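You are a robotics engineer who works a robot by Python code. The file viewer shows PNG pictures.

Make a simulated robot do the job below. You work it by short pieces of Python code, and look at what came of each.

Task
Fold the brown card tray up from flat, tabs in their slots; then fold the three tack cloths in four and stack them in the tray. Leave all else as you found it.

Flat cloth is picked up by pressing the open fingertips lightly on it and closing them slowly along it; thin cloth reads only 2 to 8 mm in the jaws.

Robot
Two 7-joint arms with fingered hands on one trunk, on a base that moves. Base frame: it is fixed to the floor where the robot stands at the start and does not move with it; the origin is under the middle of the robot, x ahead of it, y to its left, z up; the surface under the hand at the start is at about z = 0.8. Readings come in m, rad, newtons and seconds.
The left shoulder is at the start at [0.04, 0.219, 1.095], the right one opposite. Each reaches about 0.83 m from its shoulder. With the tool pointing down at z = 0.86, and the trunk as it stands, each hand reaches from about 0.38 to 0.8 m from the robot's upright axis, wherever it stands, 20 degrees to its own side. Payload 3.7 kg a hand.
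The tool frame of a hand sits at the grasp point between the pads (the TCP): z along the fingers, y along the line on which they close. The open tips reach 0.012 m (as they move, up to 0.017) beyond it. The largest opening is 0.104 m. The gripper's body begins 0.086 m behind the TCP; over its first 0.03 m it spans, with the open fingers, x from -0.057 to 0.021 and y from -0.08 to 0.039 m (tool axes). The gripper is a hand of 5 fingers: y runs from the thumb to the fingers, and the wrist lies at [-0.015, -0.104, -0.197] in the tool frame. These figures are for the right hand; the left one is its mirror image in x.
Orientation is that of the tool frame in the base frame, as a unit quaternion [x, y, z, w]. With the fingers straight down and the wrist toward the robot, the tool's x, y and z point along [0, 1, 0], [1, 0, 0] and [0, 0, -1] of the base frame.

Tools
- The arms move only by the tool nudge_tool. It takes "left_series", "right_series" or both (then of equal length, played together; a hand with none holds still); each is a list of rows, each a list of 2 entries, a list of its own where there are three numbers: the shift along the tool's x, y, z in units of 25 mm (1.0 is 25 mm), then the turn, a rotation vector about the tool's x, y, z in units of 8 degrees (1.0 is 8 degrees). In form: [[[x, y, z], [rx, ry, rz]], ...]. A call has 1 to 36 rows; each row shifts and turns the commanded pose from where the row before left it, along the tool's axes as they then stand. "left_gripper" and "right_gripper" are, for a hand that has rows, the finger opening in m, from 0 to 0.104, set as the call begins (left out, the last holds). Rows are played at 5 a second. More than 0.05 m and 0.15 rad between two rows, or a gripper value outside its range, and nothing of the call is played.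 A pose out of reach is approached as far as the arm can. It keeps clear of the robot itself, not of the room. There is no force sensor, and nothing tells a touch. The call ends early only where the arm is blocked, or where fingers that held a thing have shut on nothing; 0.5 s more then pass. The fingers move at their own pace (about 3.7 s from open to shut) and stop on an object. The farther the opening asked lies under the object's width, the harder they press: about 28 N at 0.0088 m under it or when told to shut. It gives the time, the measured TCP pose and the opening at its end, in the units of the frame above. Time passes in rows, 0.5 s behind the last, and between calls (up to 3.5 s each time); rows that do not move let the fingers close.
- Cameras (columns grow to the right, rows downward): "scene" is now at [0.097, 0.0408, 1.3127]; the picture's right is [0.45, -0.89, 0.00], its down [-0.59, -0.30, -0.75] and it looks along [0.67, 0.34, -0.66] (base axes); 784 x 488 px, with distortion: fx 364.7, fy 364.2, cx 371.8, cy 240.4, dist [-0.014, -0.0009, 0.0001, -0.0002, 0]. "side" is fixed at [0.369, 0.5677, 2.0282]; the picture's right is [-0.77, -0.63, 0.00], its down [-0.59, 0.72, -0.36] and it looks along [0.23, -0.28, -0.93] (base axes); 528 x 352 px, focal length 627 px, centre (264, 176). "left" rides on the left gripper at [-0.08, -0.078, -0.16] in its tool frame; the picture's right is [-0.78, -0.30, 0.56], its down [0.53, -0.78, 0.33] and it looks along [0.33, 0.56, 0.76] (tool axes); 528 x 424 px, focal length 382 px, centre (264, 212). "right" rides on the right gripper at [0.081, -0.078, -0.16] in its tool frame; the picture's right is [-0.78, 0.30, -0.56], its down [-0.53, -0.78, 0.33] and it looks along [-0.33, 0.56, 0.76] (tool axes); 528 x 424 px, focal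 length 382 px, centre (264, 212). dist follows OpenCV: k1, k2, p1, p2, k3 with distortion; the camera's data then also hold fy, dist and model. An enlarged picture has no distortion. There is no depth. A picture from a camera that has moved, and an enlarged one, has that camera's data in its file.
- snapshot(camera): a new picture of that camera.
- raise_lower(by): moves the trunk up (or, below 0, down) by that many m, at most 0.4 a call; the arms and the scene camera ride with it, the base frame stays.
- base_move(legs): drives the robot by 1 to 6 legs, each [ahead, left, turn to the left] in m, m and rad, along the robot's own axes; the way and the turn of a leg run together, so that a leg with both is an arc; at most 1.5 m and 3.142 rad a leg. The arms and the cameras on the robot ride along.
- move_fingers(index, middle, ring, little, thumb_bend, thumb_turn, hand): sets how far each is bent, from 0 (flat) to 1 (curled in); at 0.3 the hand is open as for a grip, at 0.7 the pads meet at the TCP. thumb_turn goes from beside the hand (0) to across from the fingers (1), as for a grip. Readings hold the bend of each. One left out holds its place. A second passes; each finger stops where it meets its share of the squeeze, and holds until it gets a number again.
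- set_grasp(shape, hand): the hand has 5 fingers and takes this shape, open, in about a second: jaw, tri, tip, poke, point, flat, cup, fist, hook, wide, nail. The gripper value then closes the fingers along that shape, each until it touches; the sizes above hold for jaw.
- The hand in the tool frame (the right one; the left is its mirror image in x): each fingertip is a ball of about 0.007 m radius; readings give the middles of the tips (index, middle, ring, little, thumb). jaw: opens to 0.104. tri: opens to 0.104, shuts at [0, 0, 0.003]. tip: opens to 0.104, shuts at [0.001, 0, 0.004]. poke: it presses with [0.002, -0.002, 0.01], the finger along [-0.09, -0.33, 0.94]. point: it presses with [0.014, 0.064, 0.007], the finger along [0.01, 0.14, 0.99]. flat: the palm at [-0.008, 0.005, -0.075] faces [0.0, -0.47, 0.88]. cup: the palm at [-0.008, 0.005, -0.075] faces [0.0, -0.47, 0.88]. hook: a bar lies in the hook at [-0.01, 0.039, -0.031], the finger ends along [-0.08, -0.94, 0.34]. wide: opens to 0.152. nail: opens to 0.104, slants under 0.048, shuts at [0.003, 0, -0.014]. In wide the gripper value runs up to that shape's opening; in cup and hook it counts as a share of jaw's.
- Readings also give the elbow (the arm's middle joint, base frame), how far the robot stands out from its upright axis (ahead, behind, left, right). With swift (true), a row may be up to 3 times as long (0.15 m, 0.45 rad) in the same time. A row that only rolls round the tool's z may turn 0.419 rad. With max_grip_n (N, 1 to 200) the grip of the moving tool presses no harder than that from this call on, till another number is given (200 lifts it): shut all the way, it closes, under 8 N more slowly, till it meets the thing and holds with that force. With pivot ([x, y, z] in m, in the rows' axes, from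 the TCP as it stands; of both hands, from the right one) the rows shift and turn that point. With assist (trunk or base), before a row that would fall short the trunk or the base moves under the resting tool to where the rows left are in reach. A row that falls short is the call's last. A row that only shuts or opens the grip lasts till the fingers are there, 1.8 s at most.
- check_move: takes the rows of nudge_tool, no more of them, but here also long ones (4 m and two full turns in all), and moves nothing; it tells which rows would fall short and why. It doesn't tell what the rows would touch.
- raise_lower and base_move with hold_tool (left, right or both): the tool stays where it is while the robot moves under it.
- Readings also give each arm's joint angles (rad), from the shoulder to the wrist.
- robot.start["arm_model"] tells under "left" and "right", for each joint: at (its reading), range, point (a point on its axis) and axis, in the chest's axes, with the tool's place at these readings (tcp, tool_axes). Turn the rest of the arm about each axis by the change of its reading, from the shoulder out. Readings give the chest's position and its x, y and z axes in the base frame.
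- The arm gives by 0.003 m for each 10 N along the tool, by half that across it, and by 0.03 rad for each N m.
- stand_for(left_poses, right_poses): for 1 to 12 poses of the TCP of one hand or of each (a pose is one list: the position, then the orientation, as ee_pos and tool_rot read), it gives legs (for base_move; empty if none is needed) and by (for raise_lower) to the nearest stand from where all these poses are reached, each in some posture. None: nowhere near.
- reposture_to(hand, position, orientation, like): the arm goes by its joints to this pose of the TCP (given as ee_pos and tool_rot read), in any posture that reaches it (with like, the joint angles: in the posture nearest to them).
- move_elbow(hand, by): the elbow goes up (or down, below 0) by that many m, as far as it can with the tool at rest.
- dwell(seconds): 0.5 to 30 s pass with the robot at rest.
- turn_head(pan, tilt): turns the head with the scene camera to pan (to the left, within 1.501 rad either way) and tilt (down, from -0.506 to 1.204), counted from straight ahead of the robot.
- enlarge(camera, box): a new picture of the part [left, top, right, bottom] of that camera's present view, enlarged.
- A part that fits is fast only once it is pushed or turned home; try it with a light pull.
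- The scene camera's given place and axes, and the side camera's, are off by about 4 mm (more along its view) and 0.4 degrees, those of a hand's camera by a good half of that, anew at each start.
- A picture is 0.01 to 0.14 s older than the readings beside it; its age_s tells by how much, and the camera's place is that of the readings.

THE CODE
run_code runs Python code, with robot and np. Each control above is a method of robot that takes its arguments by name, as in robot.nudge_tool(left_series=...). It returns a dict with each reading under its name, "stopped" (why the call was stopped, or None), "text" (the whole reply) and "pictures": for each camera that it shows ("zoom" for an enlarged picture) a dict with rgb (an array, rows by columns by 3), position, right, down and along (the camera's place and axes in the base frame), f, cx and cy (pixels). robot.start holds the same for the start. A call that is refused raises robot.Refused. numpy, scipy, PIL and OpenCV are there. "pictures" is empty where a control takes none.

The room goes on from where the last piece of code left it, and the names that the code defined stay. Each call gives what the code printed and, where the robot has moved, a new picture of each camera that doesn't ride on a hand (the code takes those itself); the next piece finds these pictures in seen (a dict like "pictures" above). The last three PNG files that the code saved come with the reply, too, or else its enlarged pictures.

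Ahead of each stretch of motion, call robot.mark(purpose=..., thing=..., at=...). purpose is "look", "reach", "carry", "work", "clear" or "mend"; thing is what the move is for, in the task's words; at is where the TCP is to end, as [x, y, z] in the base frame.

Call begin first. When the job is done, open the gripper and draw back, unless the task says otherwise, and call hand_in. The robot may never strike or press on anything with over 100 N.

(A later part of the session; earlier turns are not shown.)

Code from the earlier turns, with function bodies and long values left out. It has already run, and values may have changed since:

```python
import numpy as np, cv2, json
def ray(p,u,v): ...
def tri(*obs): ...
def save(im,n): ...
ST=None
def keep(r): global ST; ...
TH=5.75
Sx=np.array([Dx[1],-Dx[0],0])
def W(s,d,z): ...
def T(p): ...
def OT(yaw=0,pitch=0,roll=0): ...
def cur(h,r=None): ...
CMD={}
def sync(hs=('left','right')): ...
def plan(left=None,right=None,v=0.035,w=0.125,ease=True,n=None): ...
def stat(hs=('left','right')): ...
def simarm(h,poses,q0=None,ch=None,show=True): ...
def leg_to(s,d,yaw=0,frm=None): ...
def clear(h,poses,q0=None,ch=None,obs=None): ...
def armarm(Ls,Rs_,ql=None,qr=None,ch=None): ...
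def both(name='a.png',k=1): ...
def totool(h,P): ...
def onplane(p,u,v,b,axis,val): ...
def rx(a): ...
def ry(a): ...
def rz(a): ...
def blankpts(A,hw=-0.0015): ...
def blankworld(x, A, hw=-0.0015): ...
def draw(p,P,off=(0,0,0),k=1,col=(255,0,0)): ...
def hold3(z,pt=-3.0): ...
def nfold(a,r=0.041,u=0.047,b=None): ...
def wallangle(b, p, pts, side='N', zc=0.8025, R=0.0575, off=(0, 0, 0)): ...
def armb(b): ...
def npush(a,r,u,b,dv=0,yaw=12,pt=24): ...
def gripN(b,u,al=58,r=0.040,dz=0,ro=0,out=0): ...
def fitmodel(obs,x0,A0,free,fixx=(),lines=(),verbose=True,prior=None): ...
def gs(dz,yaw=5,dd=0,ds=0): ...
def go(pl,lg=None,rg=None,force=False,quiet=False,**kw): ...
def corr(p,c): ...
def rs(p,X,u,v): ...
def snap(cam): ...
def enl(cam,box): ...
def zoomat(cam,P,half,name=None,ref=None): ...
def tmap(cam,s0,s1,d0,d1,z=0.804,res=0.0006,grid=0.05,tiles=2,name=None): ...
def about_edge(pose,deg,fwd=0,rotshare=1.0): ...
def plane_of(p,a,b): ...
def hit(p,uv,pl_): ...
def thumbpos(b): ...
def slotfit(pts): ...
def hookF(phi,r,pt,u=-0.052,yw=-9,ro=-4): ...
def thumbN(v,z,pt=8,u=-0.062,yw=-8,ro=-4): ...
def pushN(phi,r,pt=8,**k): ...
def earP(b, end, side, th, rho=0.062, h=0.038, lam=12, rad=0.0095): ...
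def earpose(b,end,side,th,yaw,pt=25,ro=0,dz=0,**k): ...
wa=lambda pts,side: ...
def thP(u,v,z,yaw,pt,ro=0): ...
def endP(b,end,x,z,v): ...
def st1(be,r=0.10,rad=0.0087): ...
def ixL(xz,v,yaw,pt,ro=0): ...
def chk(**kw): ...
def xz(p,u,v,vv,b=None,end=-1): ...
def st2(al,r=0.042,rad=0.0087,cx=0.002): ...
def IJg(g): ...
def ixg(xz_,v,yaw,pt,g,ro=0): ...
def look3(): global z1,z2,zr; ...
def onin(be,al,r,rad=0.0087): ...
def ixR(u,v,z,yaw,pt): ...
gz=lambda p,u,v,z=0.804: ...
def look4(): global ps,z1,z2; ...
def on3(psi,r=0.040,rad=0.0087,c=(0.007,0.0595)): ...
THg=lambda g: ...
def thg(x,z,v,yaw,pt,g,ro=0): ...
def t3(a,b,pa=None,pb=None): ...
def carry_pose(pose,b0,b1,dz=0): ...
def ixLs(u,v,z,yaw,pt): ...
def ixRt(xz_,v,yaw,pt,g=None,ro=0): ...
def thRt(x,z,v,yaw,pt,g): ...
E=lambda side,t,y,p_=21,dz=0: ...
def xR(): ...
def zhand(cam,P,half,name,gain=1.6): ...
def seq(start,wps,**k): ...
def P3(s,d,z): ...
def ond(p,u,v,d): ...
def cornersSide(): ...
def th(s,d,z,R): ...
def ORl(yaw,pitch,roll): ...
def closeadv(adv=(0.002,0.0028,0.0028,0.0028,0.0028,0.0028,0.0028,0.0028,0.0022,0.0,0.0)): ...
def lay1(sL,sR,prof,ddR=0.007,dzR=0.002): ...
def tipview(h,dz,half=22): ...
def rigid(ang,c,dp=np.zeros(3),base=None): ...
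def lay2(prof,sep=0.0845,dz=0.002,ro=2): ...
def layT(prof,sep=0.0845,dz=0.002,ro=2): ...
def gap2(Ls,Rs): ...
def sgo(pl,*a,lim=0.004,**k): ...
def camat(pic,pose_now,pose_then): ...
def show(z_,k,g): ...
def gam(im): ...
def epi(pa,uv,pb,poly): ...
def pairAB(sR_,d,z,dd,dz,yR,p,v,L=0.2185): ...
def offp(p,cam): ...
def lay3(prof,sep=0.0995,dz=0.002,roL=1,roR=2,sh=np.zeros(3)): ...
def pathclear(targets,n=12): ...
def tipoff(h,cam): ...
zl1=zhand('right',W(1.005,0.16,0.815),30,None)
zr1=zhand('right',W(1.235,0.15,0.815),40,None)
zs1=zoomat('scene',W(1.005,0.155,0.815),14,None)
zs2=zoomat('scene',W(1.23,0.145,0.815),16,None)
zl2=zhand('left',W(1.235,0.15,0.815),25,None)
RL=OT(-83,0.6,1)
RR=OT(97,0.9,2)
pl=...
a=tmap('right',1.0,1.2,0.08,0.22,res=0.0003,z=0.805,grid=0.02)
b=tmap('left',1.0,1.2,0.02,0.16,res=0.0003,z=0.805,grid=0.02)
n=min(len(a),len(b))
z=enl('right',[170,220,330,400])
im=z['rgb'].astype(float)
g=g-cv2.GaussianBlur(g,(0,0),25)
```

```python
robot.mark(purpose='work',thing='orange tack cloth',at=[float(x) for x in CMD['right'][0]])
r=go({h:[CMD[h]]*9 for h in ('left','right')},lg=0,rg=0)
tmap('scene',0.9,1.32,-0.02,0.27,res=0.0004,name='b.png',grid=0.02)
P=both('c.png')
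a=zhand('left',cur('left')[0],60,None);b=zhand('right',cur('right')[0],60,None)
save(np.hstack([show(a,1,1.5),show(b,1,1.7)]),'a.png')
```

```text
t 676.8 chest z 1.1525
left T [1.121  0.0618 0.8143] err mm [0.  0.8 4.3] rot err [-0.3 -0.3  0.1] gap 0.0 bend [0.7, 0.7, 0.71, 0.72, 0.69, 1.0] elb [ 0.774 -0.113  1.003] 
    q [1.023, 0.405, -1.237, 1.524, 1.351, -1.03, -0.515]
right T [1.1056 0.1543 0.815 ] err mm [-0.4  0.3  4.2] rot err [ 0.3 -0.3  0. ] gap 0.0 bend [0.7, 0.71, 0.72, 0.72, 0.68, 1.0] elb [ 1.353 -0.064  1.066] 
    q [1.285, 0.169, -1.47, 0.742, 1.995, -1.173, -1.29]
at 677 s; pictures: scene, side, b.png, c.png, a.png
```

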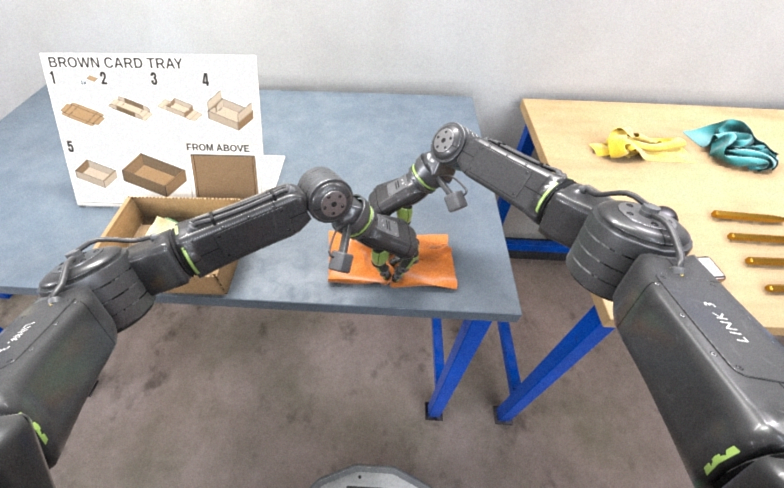

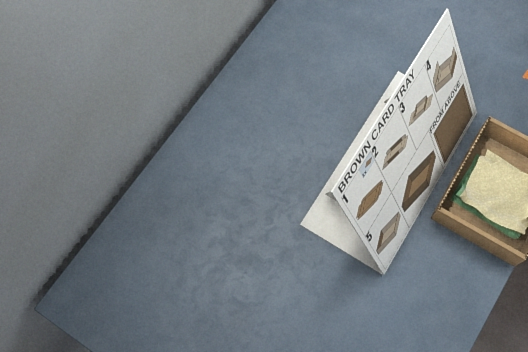

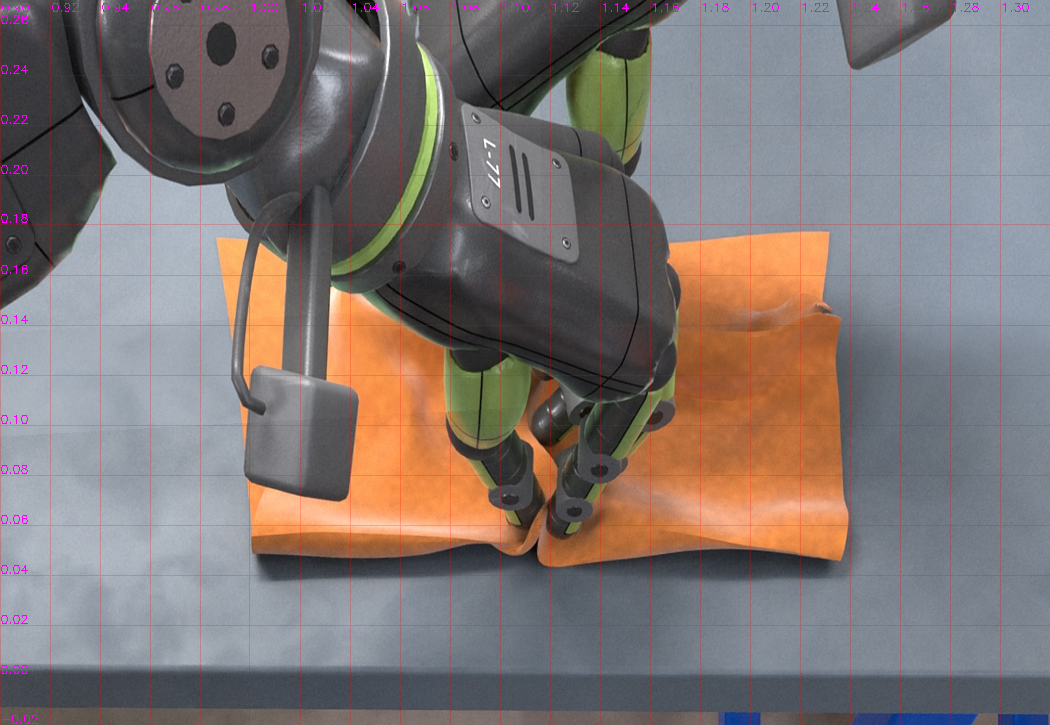

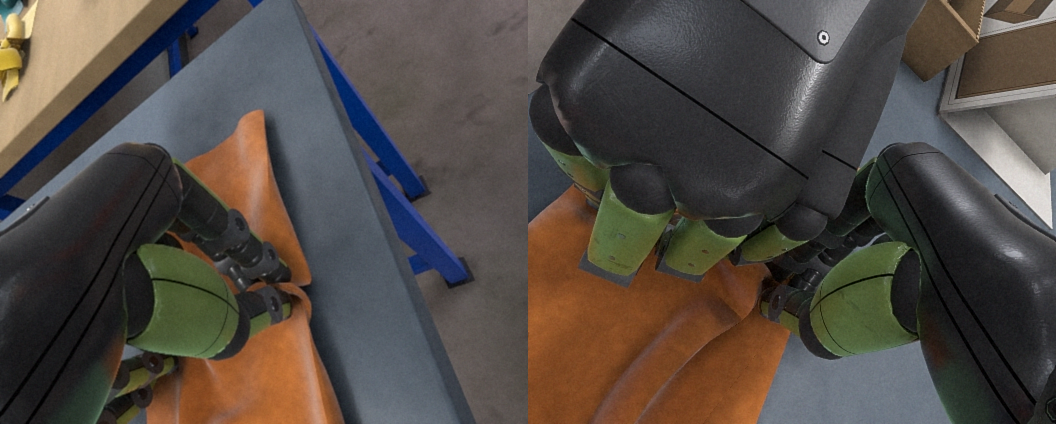

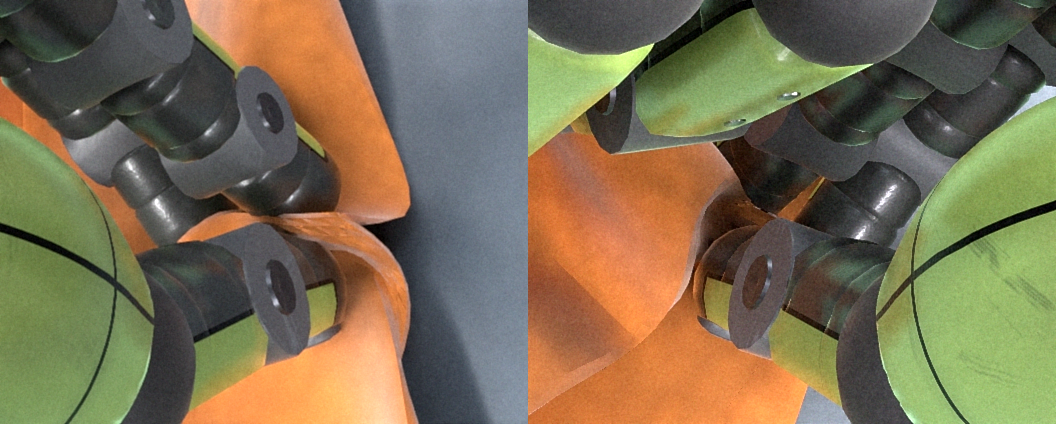

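```python
pl=plan(left=[(W(1.12,0.060,0.84),OT(-83,0.6,1),.012),(W(1.112,0.05,0.90),OT(-86,2,1),.02),(W(1.103,0.036,0.953),OT(-90,4.7,1),.02)],
        right=[(W(1.106,0.153,0.841),OT(97,0.9,2),.012),(W(1.104,0.144,0.901),OT(94,-1,2),.02),(W(1.10,0.1305,0.954),OT(90,-3.1,2),.02)])
robot.mark(purpose='work',thing='orange tack cloth',at=[float(x) for x in pl['right'][-1][0]])
r=sgo(pl)
zs=zoomat('scene',W(1.1,0.08,0.88),60,None);save(show(zs,1.5,1.0),'a.png')
zl=enl('left',[110,200,390,424]);zr=enl('right',[0,200,280,424])
save(show(zl,1.8,1.4),'b.png');save(show(zr,1.8,1.7),'c.png')
```

```text
hand gap 0.019 (start 0.019)
t 679.3 chest z 1.1523
left T [1.1025 0.0359 0.9533] err mm [-0.5 -0.1  0.3] rot err [-0.1 -0.   0. ] gap 0.0 bend [0.7, 0.7, 0.72, 0.72, 0.7, 1.0] elb [ 0.743 -0.102  1.057] 
    q [1.196, 0.504, -1.094, 1.73, 1.593, -1.234, -0.49]
right T [1.1    0.1298 0.9546] err mm [ 0.  -0.7  0.6] rot err [-0.1 -0.1  0.2] gap 0.0 bend [0.7, 0.71, 0.72, 0.72, 0.69, 1.0] elb [ 1.4  -0.06  1.15] 
    q [1.559, 0.318, -1.527, 1.161, 1.976, -1.189, -0.792]
at 680 s; pictures: scene, side, a.png, b.png, c.png
```

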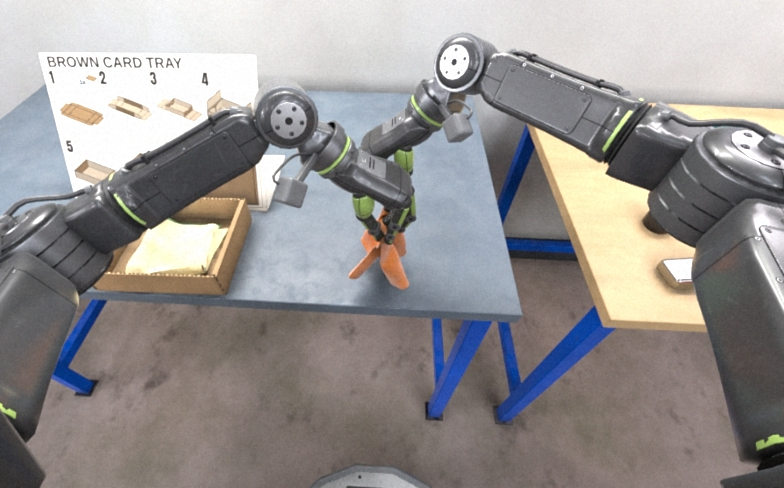

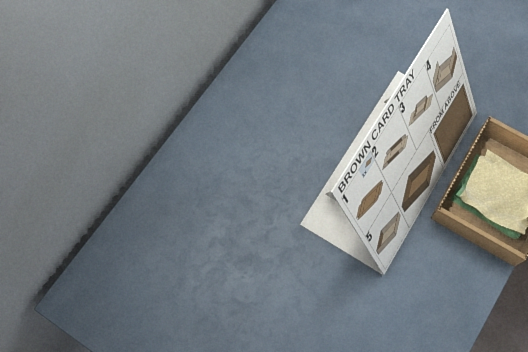

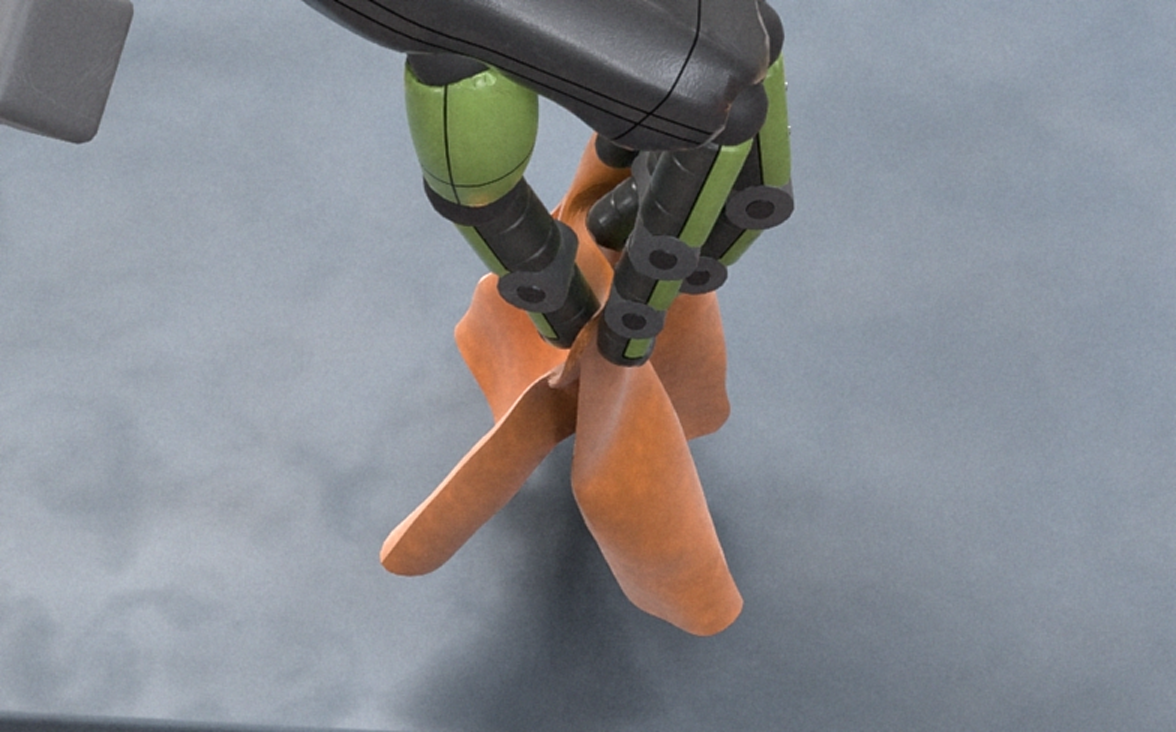

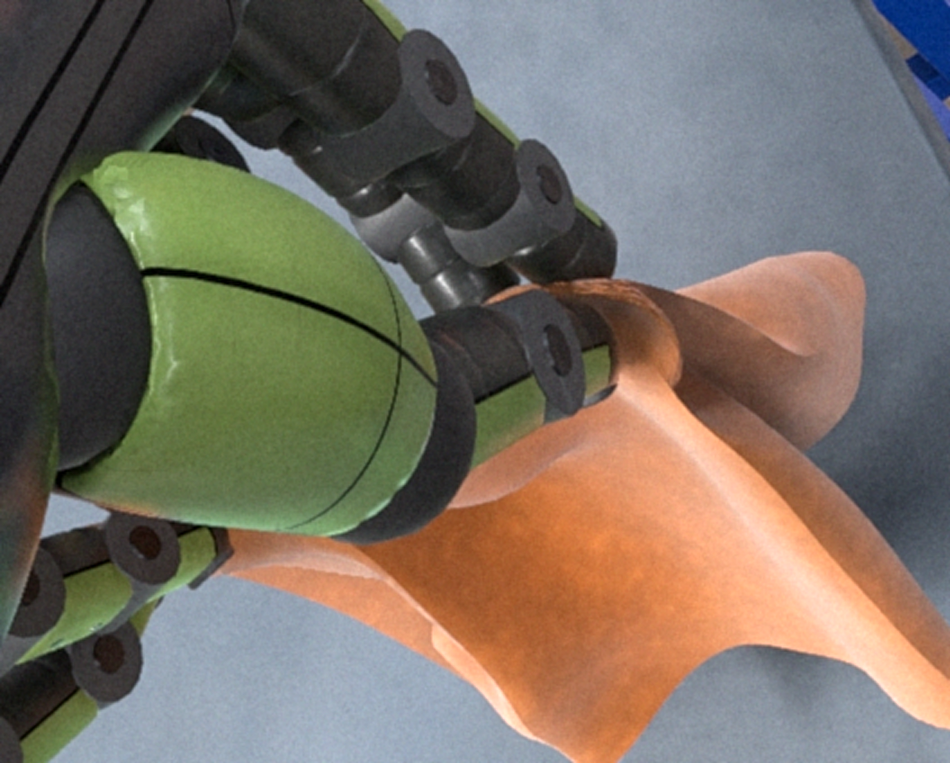

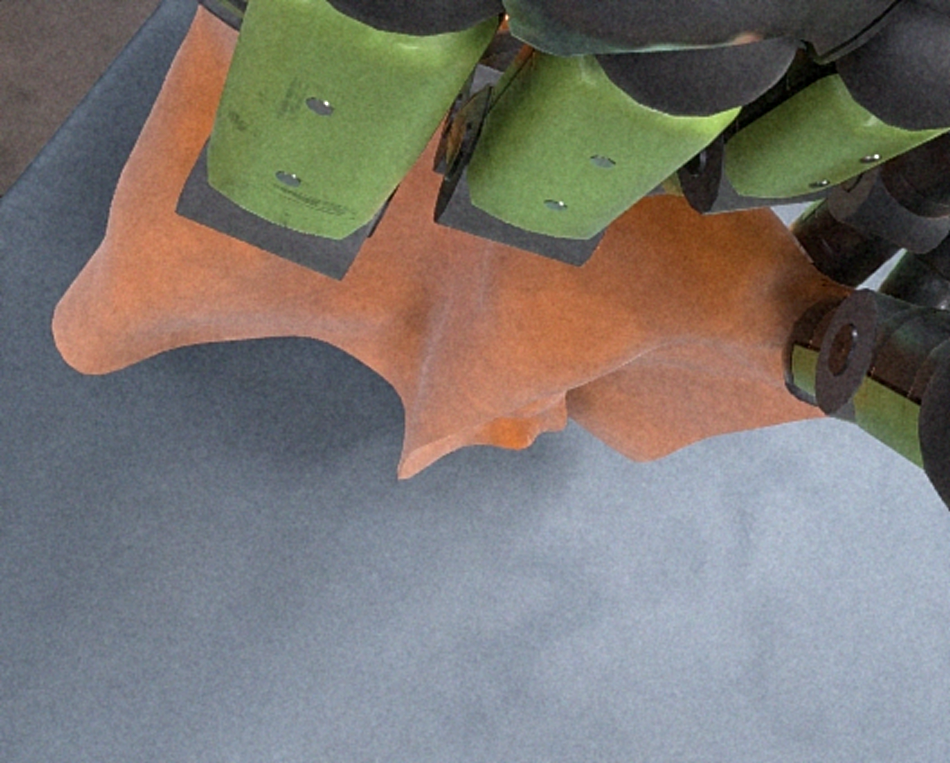

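```python
P=both('a.png',k=1.5)
z1=enl('right',[90,290,230,400]);save(show(z1,2,1.7),'b.png')
z2=enl('left',[160,330,300,424]);save(show(z2,2,1.3),'c.png')
zr_=offp(zr,'right')
for nm,obs in [('R near',((zs,712/1.5,632/1.5),(zr_,78/1.8,368/1.8))),('R ridge',((zs,728/1.5,418/1.5),(zr_,402/1.8,478/1.8))),('R near2',((zs,712/1.5,632/1.5),(zl,850/1.8,270/1.8)))]:
    X,e=tri(*obs);print(nm,T(X).round(3),e)
```

```text
R near [1.141 0.037 0.811] [0.0022, 0.0022]
R ridge [1.141 0.099 0.835] [0.0016, 0.0016]
R near2 [1.138 0.026 0.829] [0.0004, 0.0004]
at 680 s; pictures: a.png, b.png, c.png
```

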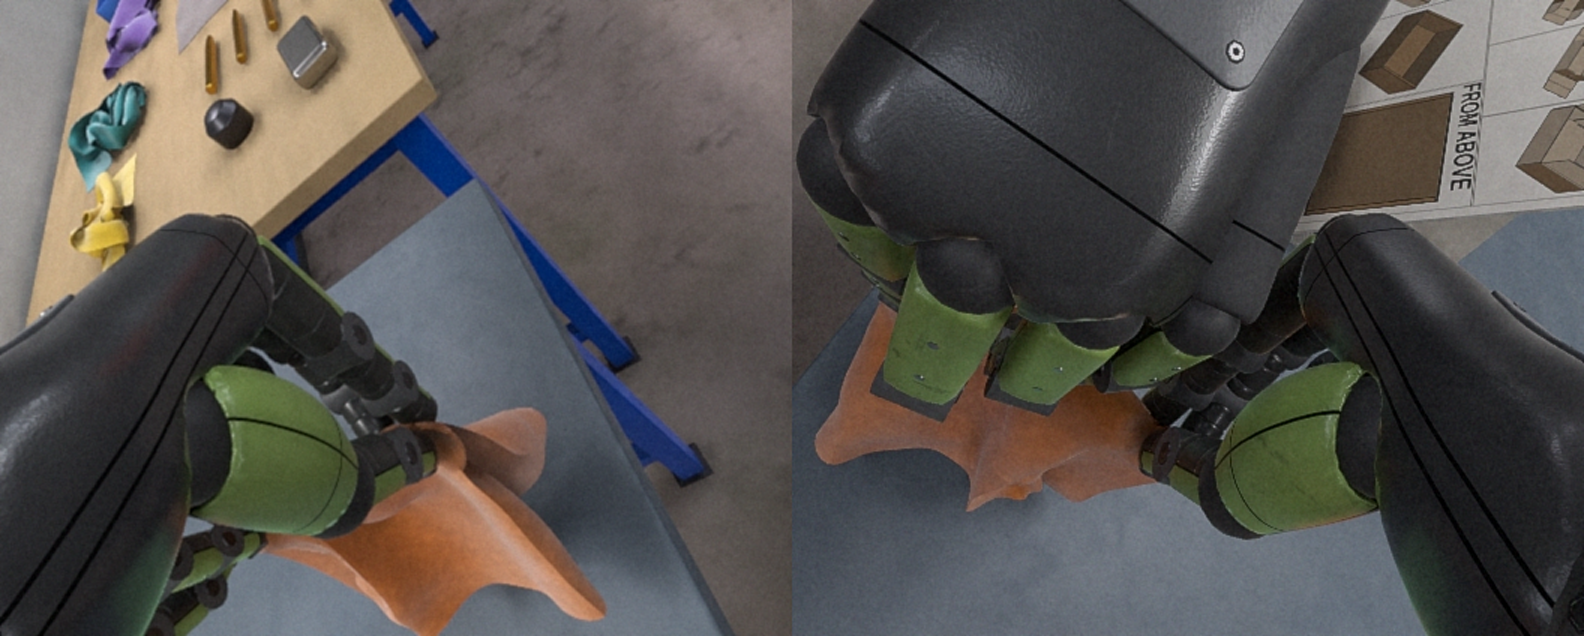

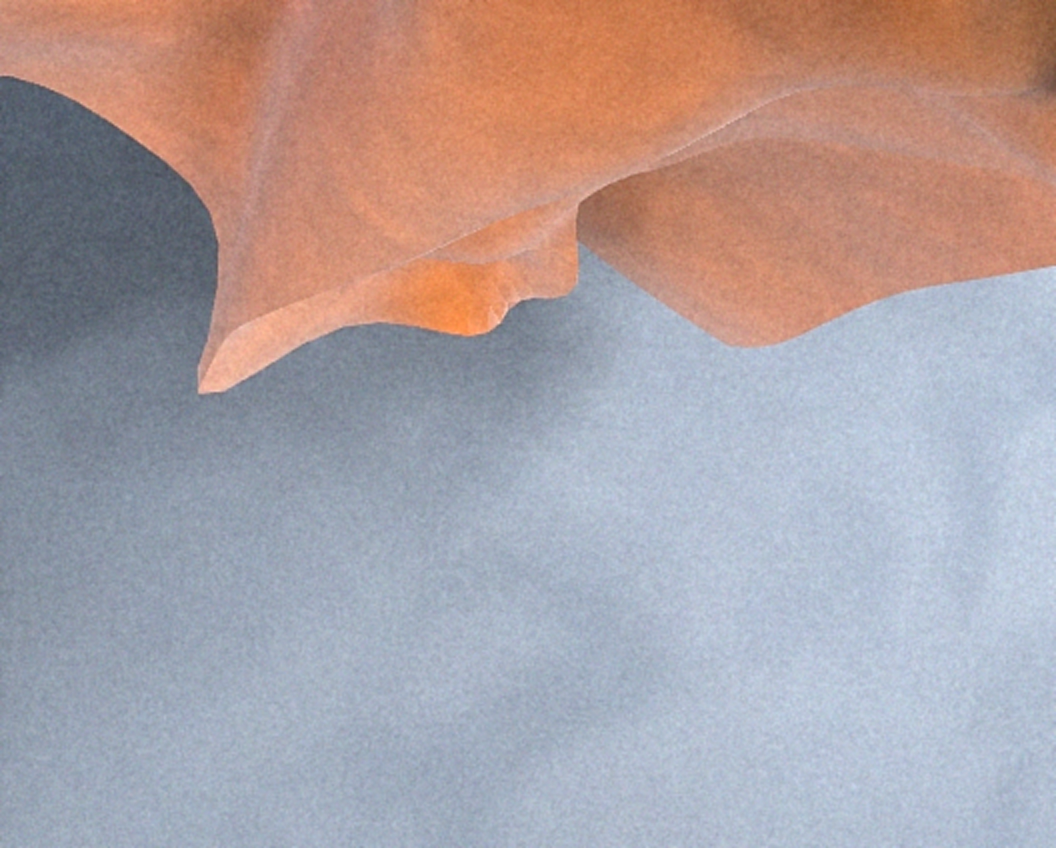

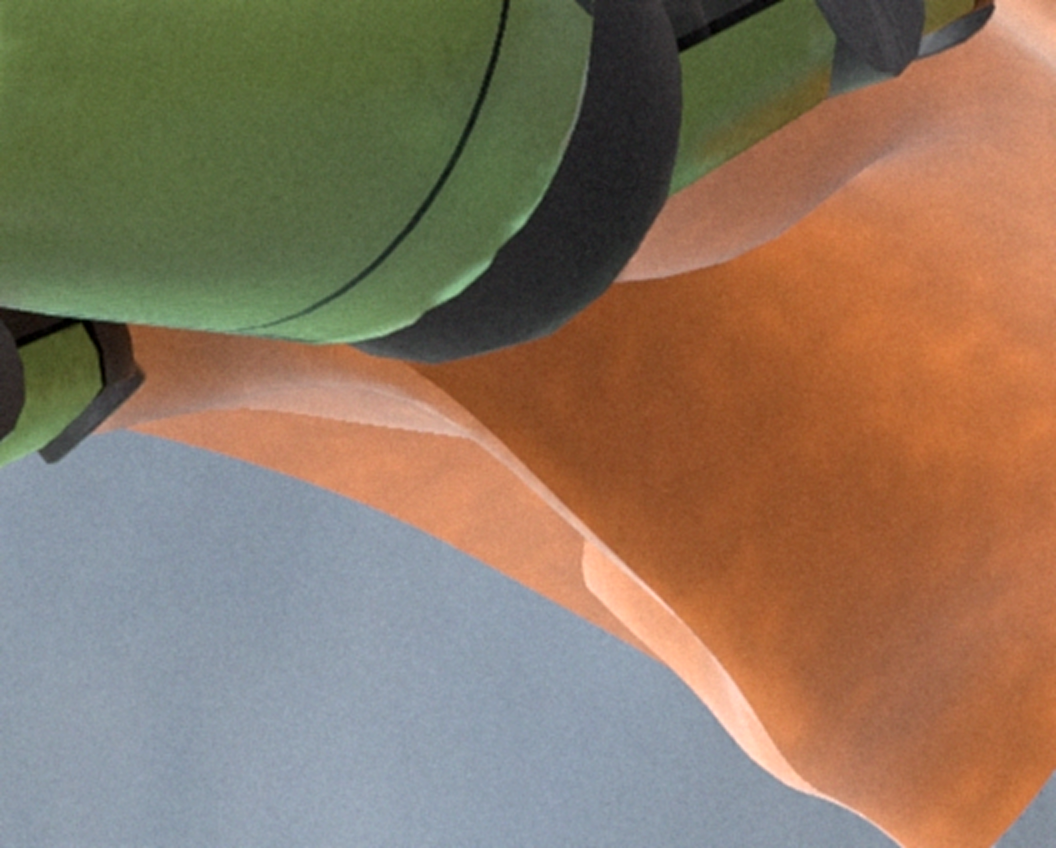

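```python
for nm,obs in [('L near',((zs,385/1.5,560/1.5),(P['left'],598/1.5,614/1.5))),('L far',((zs,457/1.5,330/1.5),(P['left'],432/1.5,638/1.5)))]:
    X,e=tri(*obs);print(nm,T(X).round(3),e)
Pr=offp(P['right'],'right')
for s_ in (1.10,1.11,1.12,1.13):
    o,dr=ray(Pr,(1087-792)/1.5,500/1.5);k=(s_-T(o)[0])/(dr@Sx);print('R bottom far',T(o+k*dr).round(3))
prof=[(0.06,0.042,0.938,4,.02),(0.03,0.042,0.912,9,.015),(0.005,0.041,0.883,14,.012),(-0.018,0.04,0.864,14,.01),(-0.036,0.04,0.853,14,.008),(-0.046,0.04,0.849,14,.008)]
x,y,hd=ST['robot x, y, heading'];B0=T(np.array([x,y,0]));sh=W(B0[0],B0[1],0)-W(0.762,-0.40,0)
pl=plan(**lay3(prof,sep=0.0945,dz=0.001,sh=sh));print(chk(**pl),gap2(pl['left'],pl['right']));_=simarm('left',pl['left']);_=simarm('right',pl['right']);print(pathclear([(0.762,-0.40)]))
```

```text
L near [1.044 0.036 0.845] [0.0007, 0.0007]
L far [1.059 0.107 0.861] [0.0009, 0.0009]
R bottom far [1.1   0.169 0.777]
R bottom far [1.11  0.153 0.826]
R bottom far [1.12  0.136 0.875]
R bottom far [1.13  0.12  0.923]
every row is in reach 0.01910245236579121
left 0 err 0.0000 q [ 1.18  0.51 -1.1   1.72  1.59 -1.22 -0.5 ] elb [ 0.75 -0.1   1.05] wr [0.98 0.05 1.13] reach 0.428
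left 3 err 0.0000 q [ 1.05  0.61 -1.06  1.74  1.64 -1.14 -0.66] elb [ 0.72 -0.13  1.03] wr [0.94 0.05 1.09] reach 0.424
left 7 err 0.0000 q [ 0.91  0.7  -1.01  1.72  1.74 -1.07 -0.87] elb [ 0.69 -0.16  1.01] wr [0.89 0.05 1.04] reach 0.429
left 10 err 0.0001 q [ 0.87  0.75 -0.99  1.7   1.77 -1.06 -0.96] elb [ 0.68 -0.18  1.  ] wr [0.87 0.05 1.03] reach 0.433
left 14 err 0.0000 q [ 0.83  0.79 -0.97  1.68  1.81 -1.07 -1.04] elb [ 0.67 -0.19  1.  ] wr [0.85 0.05 1.01] reach 0.438
right 0 err 0.0001 q [ 1.54  0.32 -1.53  1.15  1.97 -1.18 -0.8 ] elb [ 1.4  -0.06  1.14] wr [1.2  0.15 1.15] reach 0.533
right 3 err 0.0000 q [ 1.53  0.2  -1.59  1.06  1.92 -1.16 -0.77] elb [ 1.36 -0.05  1.14] wr [1.15 0.15 1.12] reach 0.546
right 7 err 0.0000 q [ 1.5   0.04 -1.65  0.91  1.87 -1.17 -0.76] elb [ 1.31 -0.05  1.13] wr [1.1  0.15 1.09] reach 0.566
right 10 err 0.0000 q [ 1.46 -0.05 -1.66  0.81  1.86 -1.15 -0.78] elb [ 1.29 -0.05  1.12] wr [1.08 0.15 1.08] reach 0.576
right 14 err 0.0001 q [ 1.44 -0.14 -1.66  0.69  1.86 -1.15 -0.82] elb [ 1.26 -0.06  1.11] wr [1.05 0.15 1.07] reach 0.588
{'leftupper': 0.337, 'leftfore': 0.267, 'leftwrist': 0.247, 'leftpalm': 0.216, 'leftfing': 0.186, 'leftcam': 0.309, 'rightupper': 0.4, 'rightfore': 0.184, 'rightwrist': 0.164, 'rightpalm': 0.13, 'rightfing': 0.101, 'rightcam': 0.227}
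at 680 s; pictures: scene, side
```

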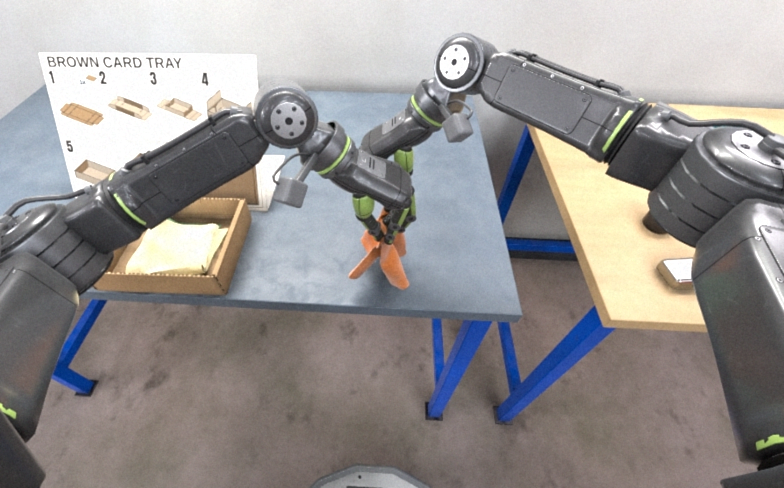

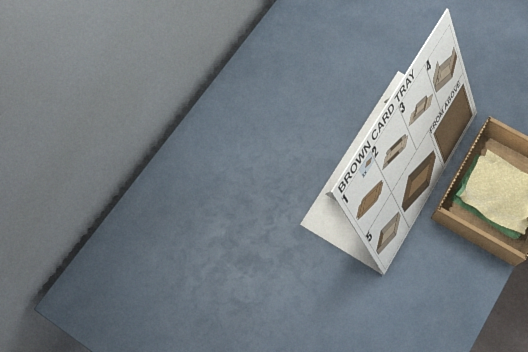

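```python
pl=plan(left=[(W(1.096,0.037,0.937),OT(-90,0.7+5,1),.012)],right=[(W(1.094,0.1315,0.938),OT(90,0.9-5,2),.012)])
robot.mark(purpose='carry',thing='orange tack cloth',at=[float(x) for x in W(0.765,0.137,0.938)])
r=sgo(pl,quiet=True)
leg=leg_to(0.775,-0.401,0);print(leg)
keep(robot.base_move(legs=[leg]));print(ST['stopped']);sync();stat()
x,y,hd=ST['robot x, y, heading'];print(T(np.array([x,y,0])),np.degrees(hd)-TH)
P=both('c.png',k=1.5)
z=zoomat('scene',W(0.79,0.09,0.87),55,None);save(show(z,1.5,1.0),'a.png')
z=enl('side',[420,100,528,280]);save(show(z,1.5,1.3),'b.png')
```

```text
hand gap 0.019 (start 0.019)
[0.006716984670420558, 0.327373623798111, -0.005643568010326047]
None
t 683.5 chest z 1.1522
left T [0.7684 0.0421 0.9369] err mm [0. 0. 0.] rot err [0. 0. 0.] gap 0.0 bend [0.7, 0.7, 0.72, 0.72, 0.7, 1.0] elb [ 0.413 -0.102  1.047] 
    q [1.154, 0.525, -1.094, 1.728, 1.588, -1.208, -0.531]
right T [0.7676 0.136  0.9386] err mm [0. 0. 0.] rot err [0. 0. 0.] gap 0.0 bend [0.7, 0.71, 0.72, 0.72, 0.69, 1.0] elb [ 1.068 -0.054  1.143] 
    q [1.536, 0.297, -1.536, 1.141, 1.955, -1.176, -0.798]
[ 0.7729 -0.4024  0.    ] 0.2087610693605617
at 684 s; pictures: scene, side, c.png, a.png, b.png
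```

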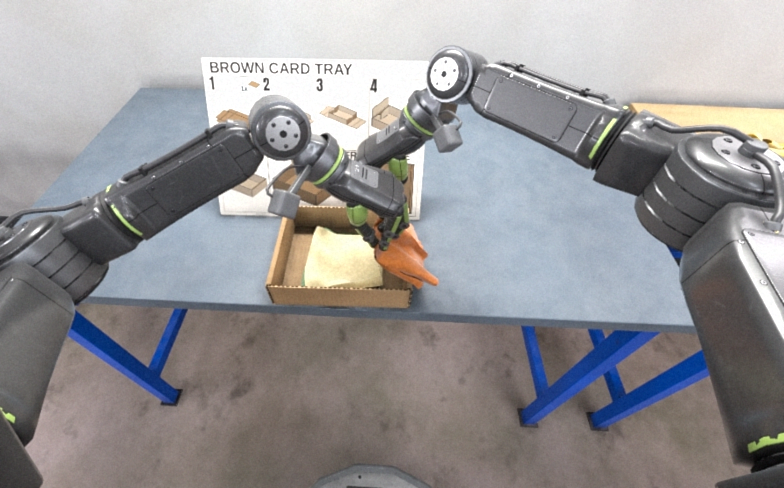

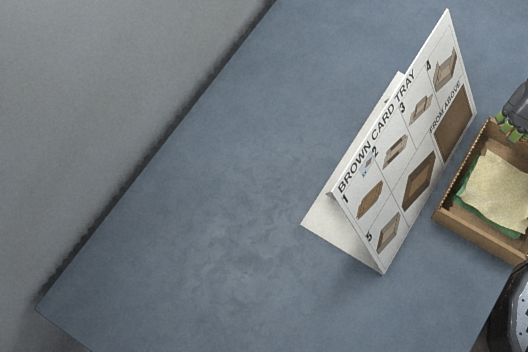

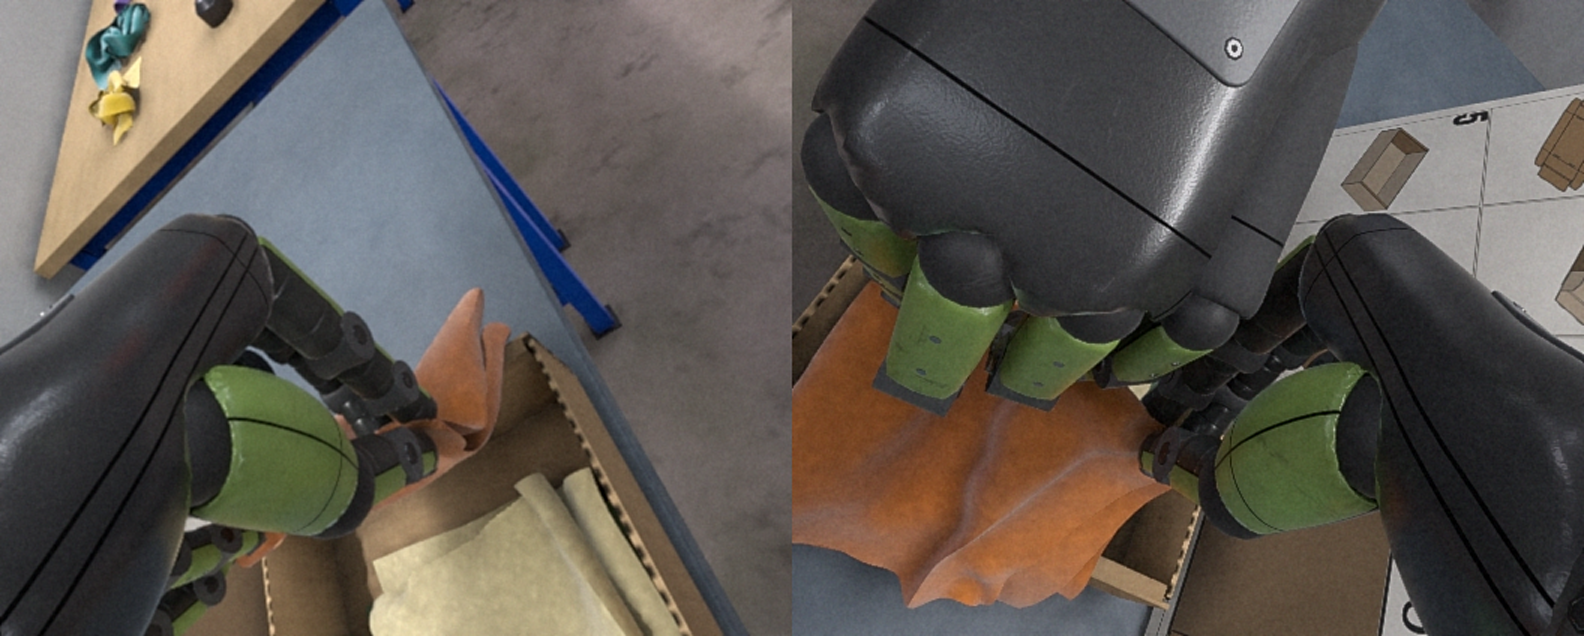

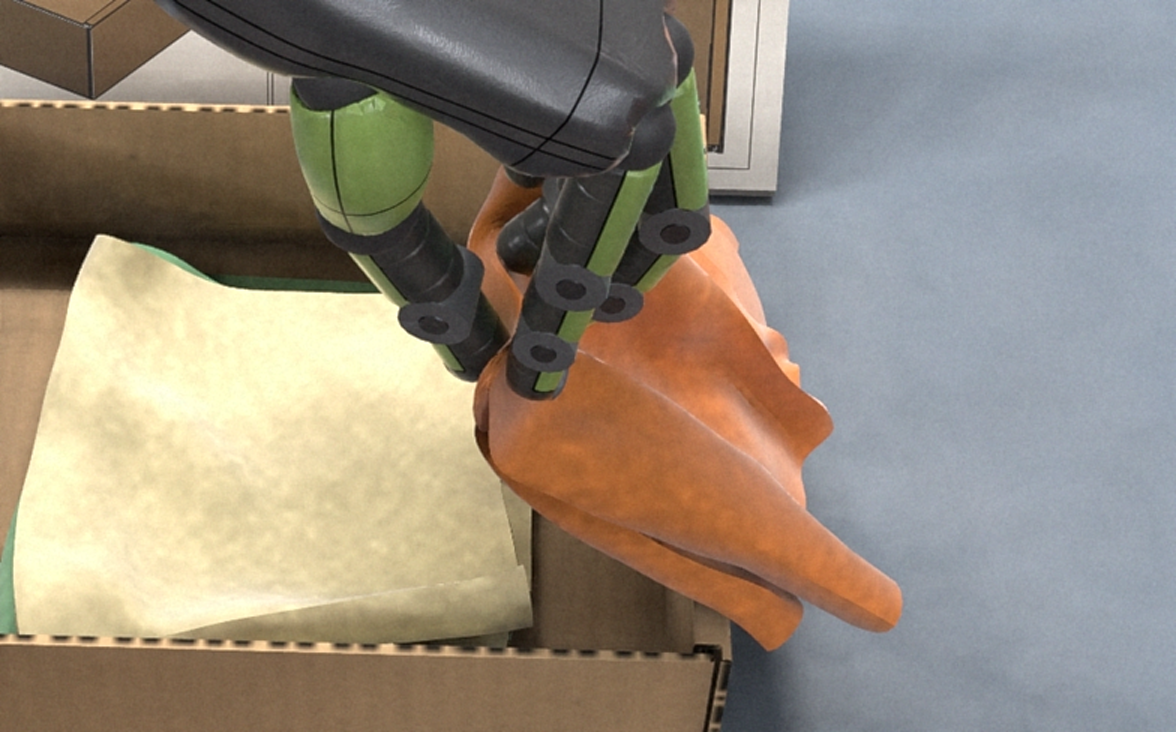

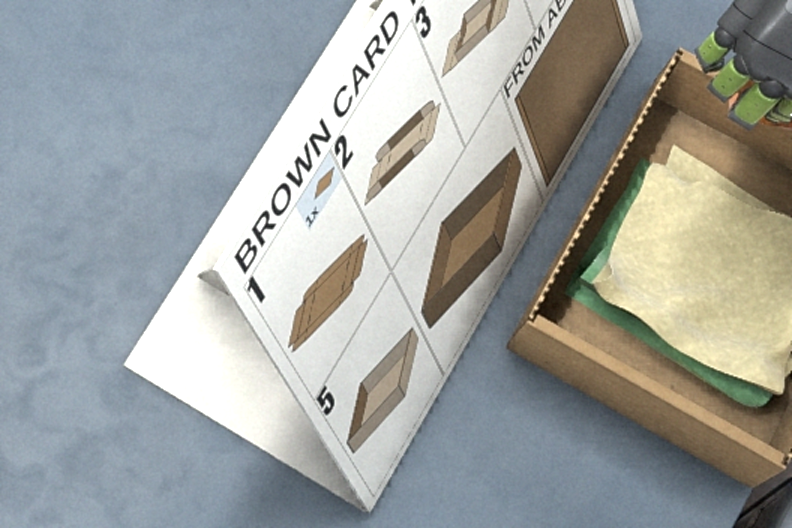

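```python
prof=[(0.035,0.049,0.912,9,.015),(0.008,0.049,0.884,14,.012),(-0.016,0.046,0.866,14,.01),(-0.036,0.043,0.854,14,.008),(-0.047,0.042,0.849,14,.008)]
pl=plan(**lay3(prof,sep=0.0942,dz=0.001))
robot.mark(purpose='carry',thing='orange tack cloth',at=[float(x) for x in pl['right'][-1][0]])
_=clear('right',pl['right']);_=clear('left',pl['left'])
r=sgo(pl)
P=both('c.png',k=1.5)
z=zoomat('scene',W(0.72,0.09,0.84),55,None);save(show(z,1.5,1.0),'a.png')
z=enl('side',[430,110,528,270]);save(show(z,1.5,1.3),'b.png')
```

```text
right board clearance {'upper': 0.338, 'fore': 0.139, 'wrist': 0.116, 'palm': 0.077, 'fing': 0.046, 'cam': 0.181} lowest elbow 1.11 max err 0.0001 limit margin 0.19
left board clearance {'upper': 0.338, 'fore': 0.203, 'wrist': 0.187, 'palm': 0.164, 'fing': 0.137, 'cam': 0.246} lowest elbow 1.00 max err 0.0001 limit margin 0.79
hand gap 0.019 (start 0.019)
t 688.4 chest z 1.1524
left T [0.6592 0.0427 0.8488] err mm [ 1.2  0.7 -0.2] rot err [ 0.  -0.1  0.1] gap 0.0 bend [0.7, 0.7, 0.72, 0.72, 0.7, 1.0] elb [ 0.34  -0.187  1.002] 
    q [0.813, 0.801, -0.935, 1.667, 1.815, -1.1, -1.058]
right T [0.6572 0.1358 0.8508] err mm [ 1.2 -0.4  0.8] rot err [ 0.1 -0.1 -0.1] gap 0.0 bend [0.7, 0.71, 0.72, 0.72, 0.69, 1.0] elb [ 0.911 -0.061  1.106] 
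    q [1.419, -0.201, -1.6, 0.593, 1.82, -1.176, -0.848]
at 688 s; pictures: scene, side, c.png, a.png, b.png
```

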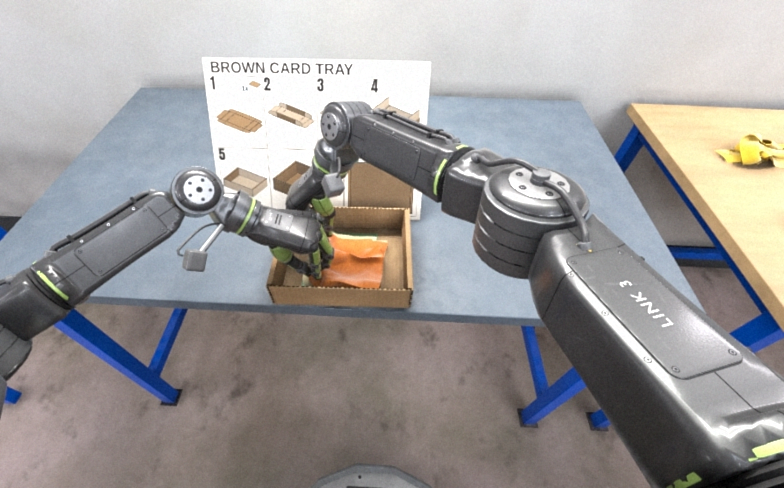

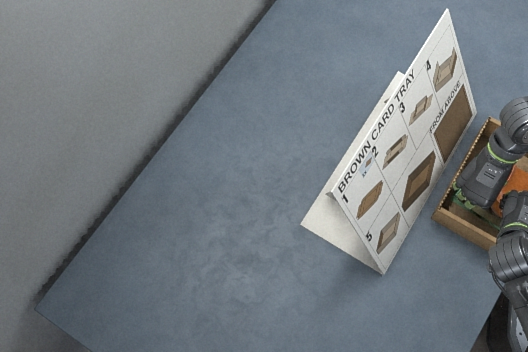

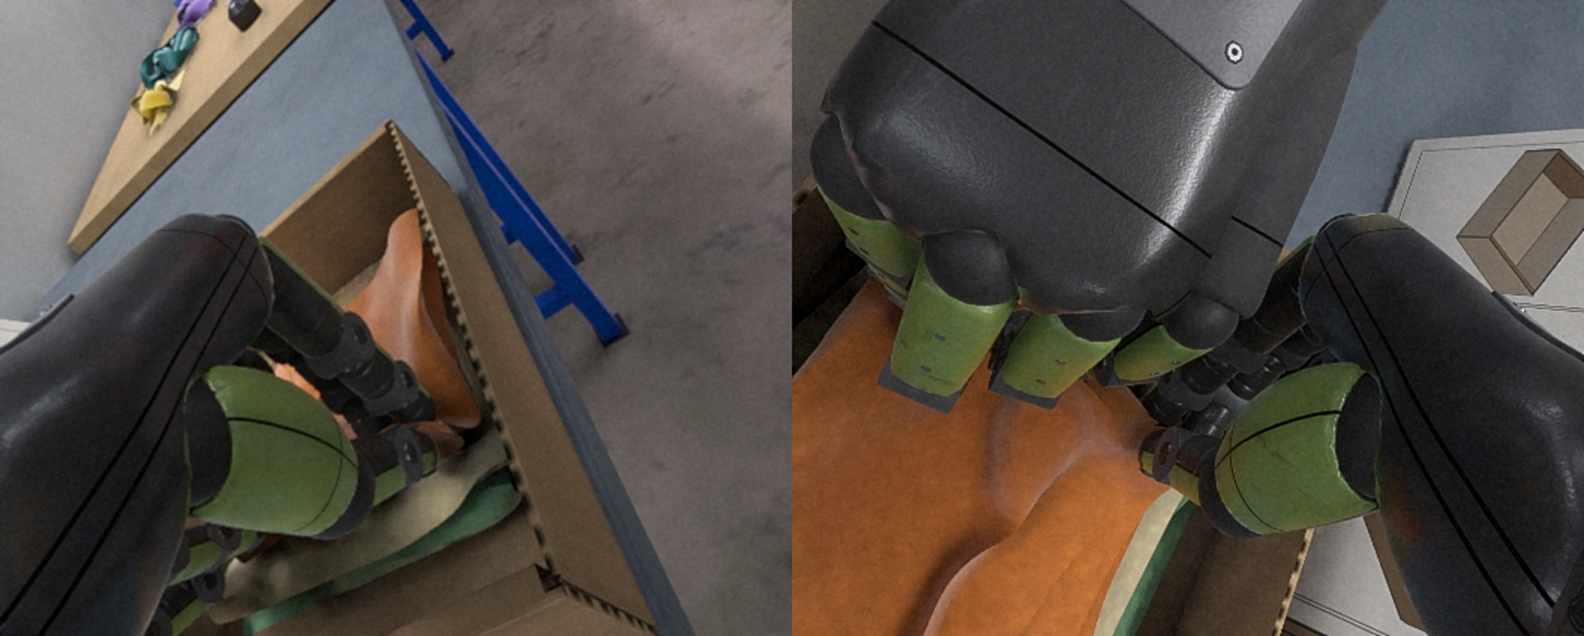

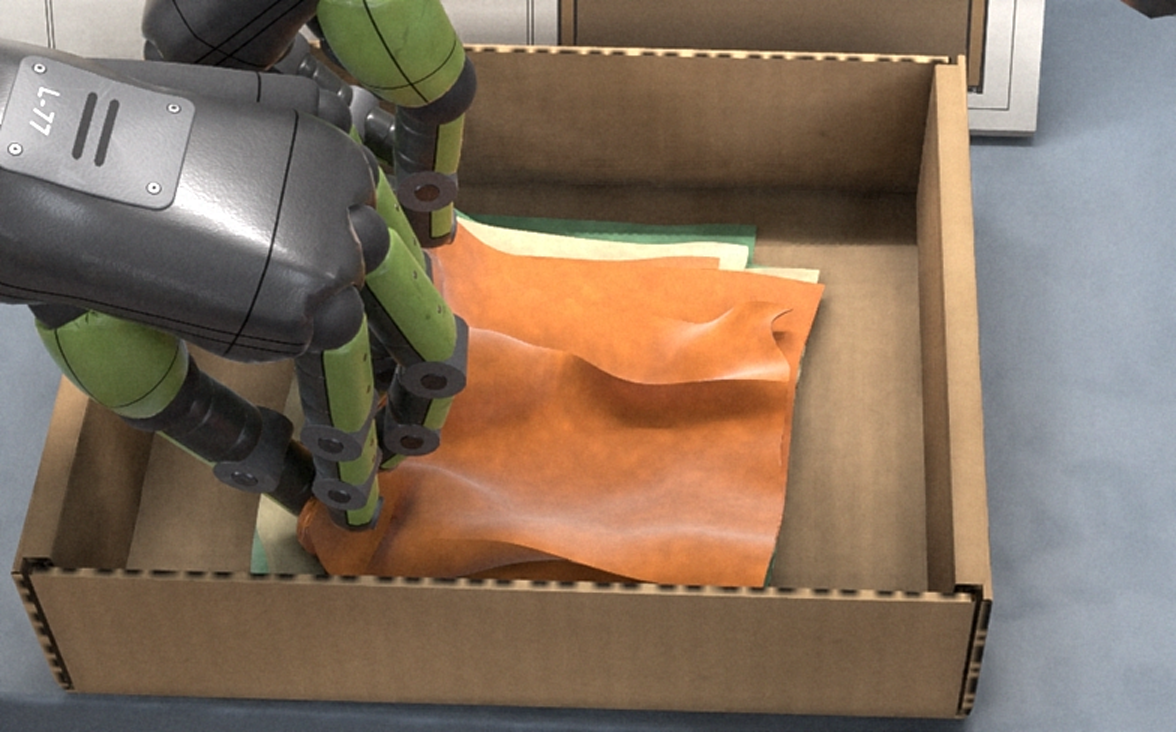

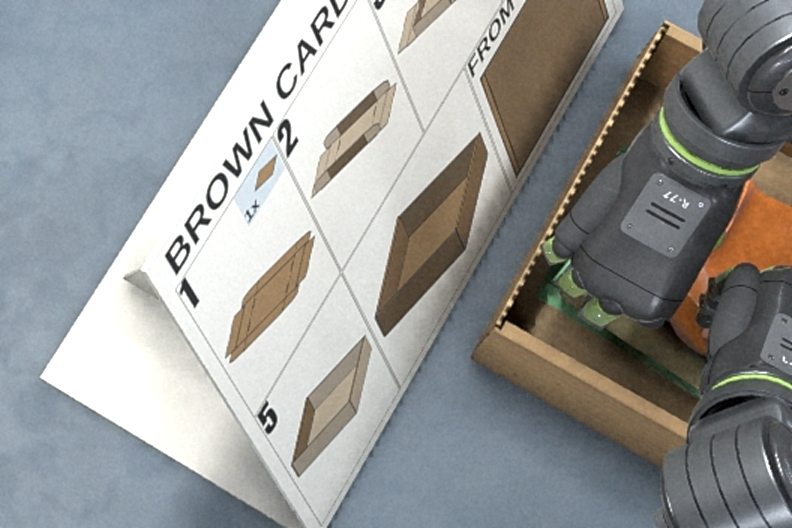

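```python
z=zoomat('scene',W(0.755,0.135,0.825),17,None);save(show(z,1.6,1.0),'a.png')
tmap('scene',0.62,0.83,0.0,0.2,res=0.00025,z=0.822,name='b.png',grid=0.02)
zr=enl('right',[60,330,290,424]);save(show(zr,2,1.5),'c.png')
```

```text
at 688 s; pictures: a.png, b.png, c.png
```

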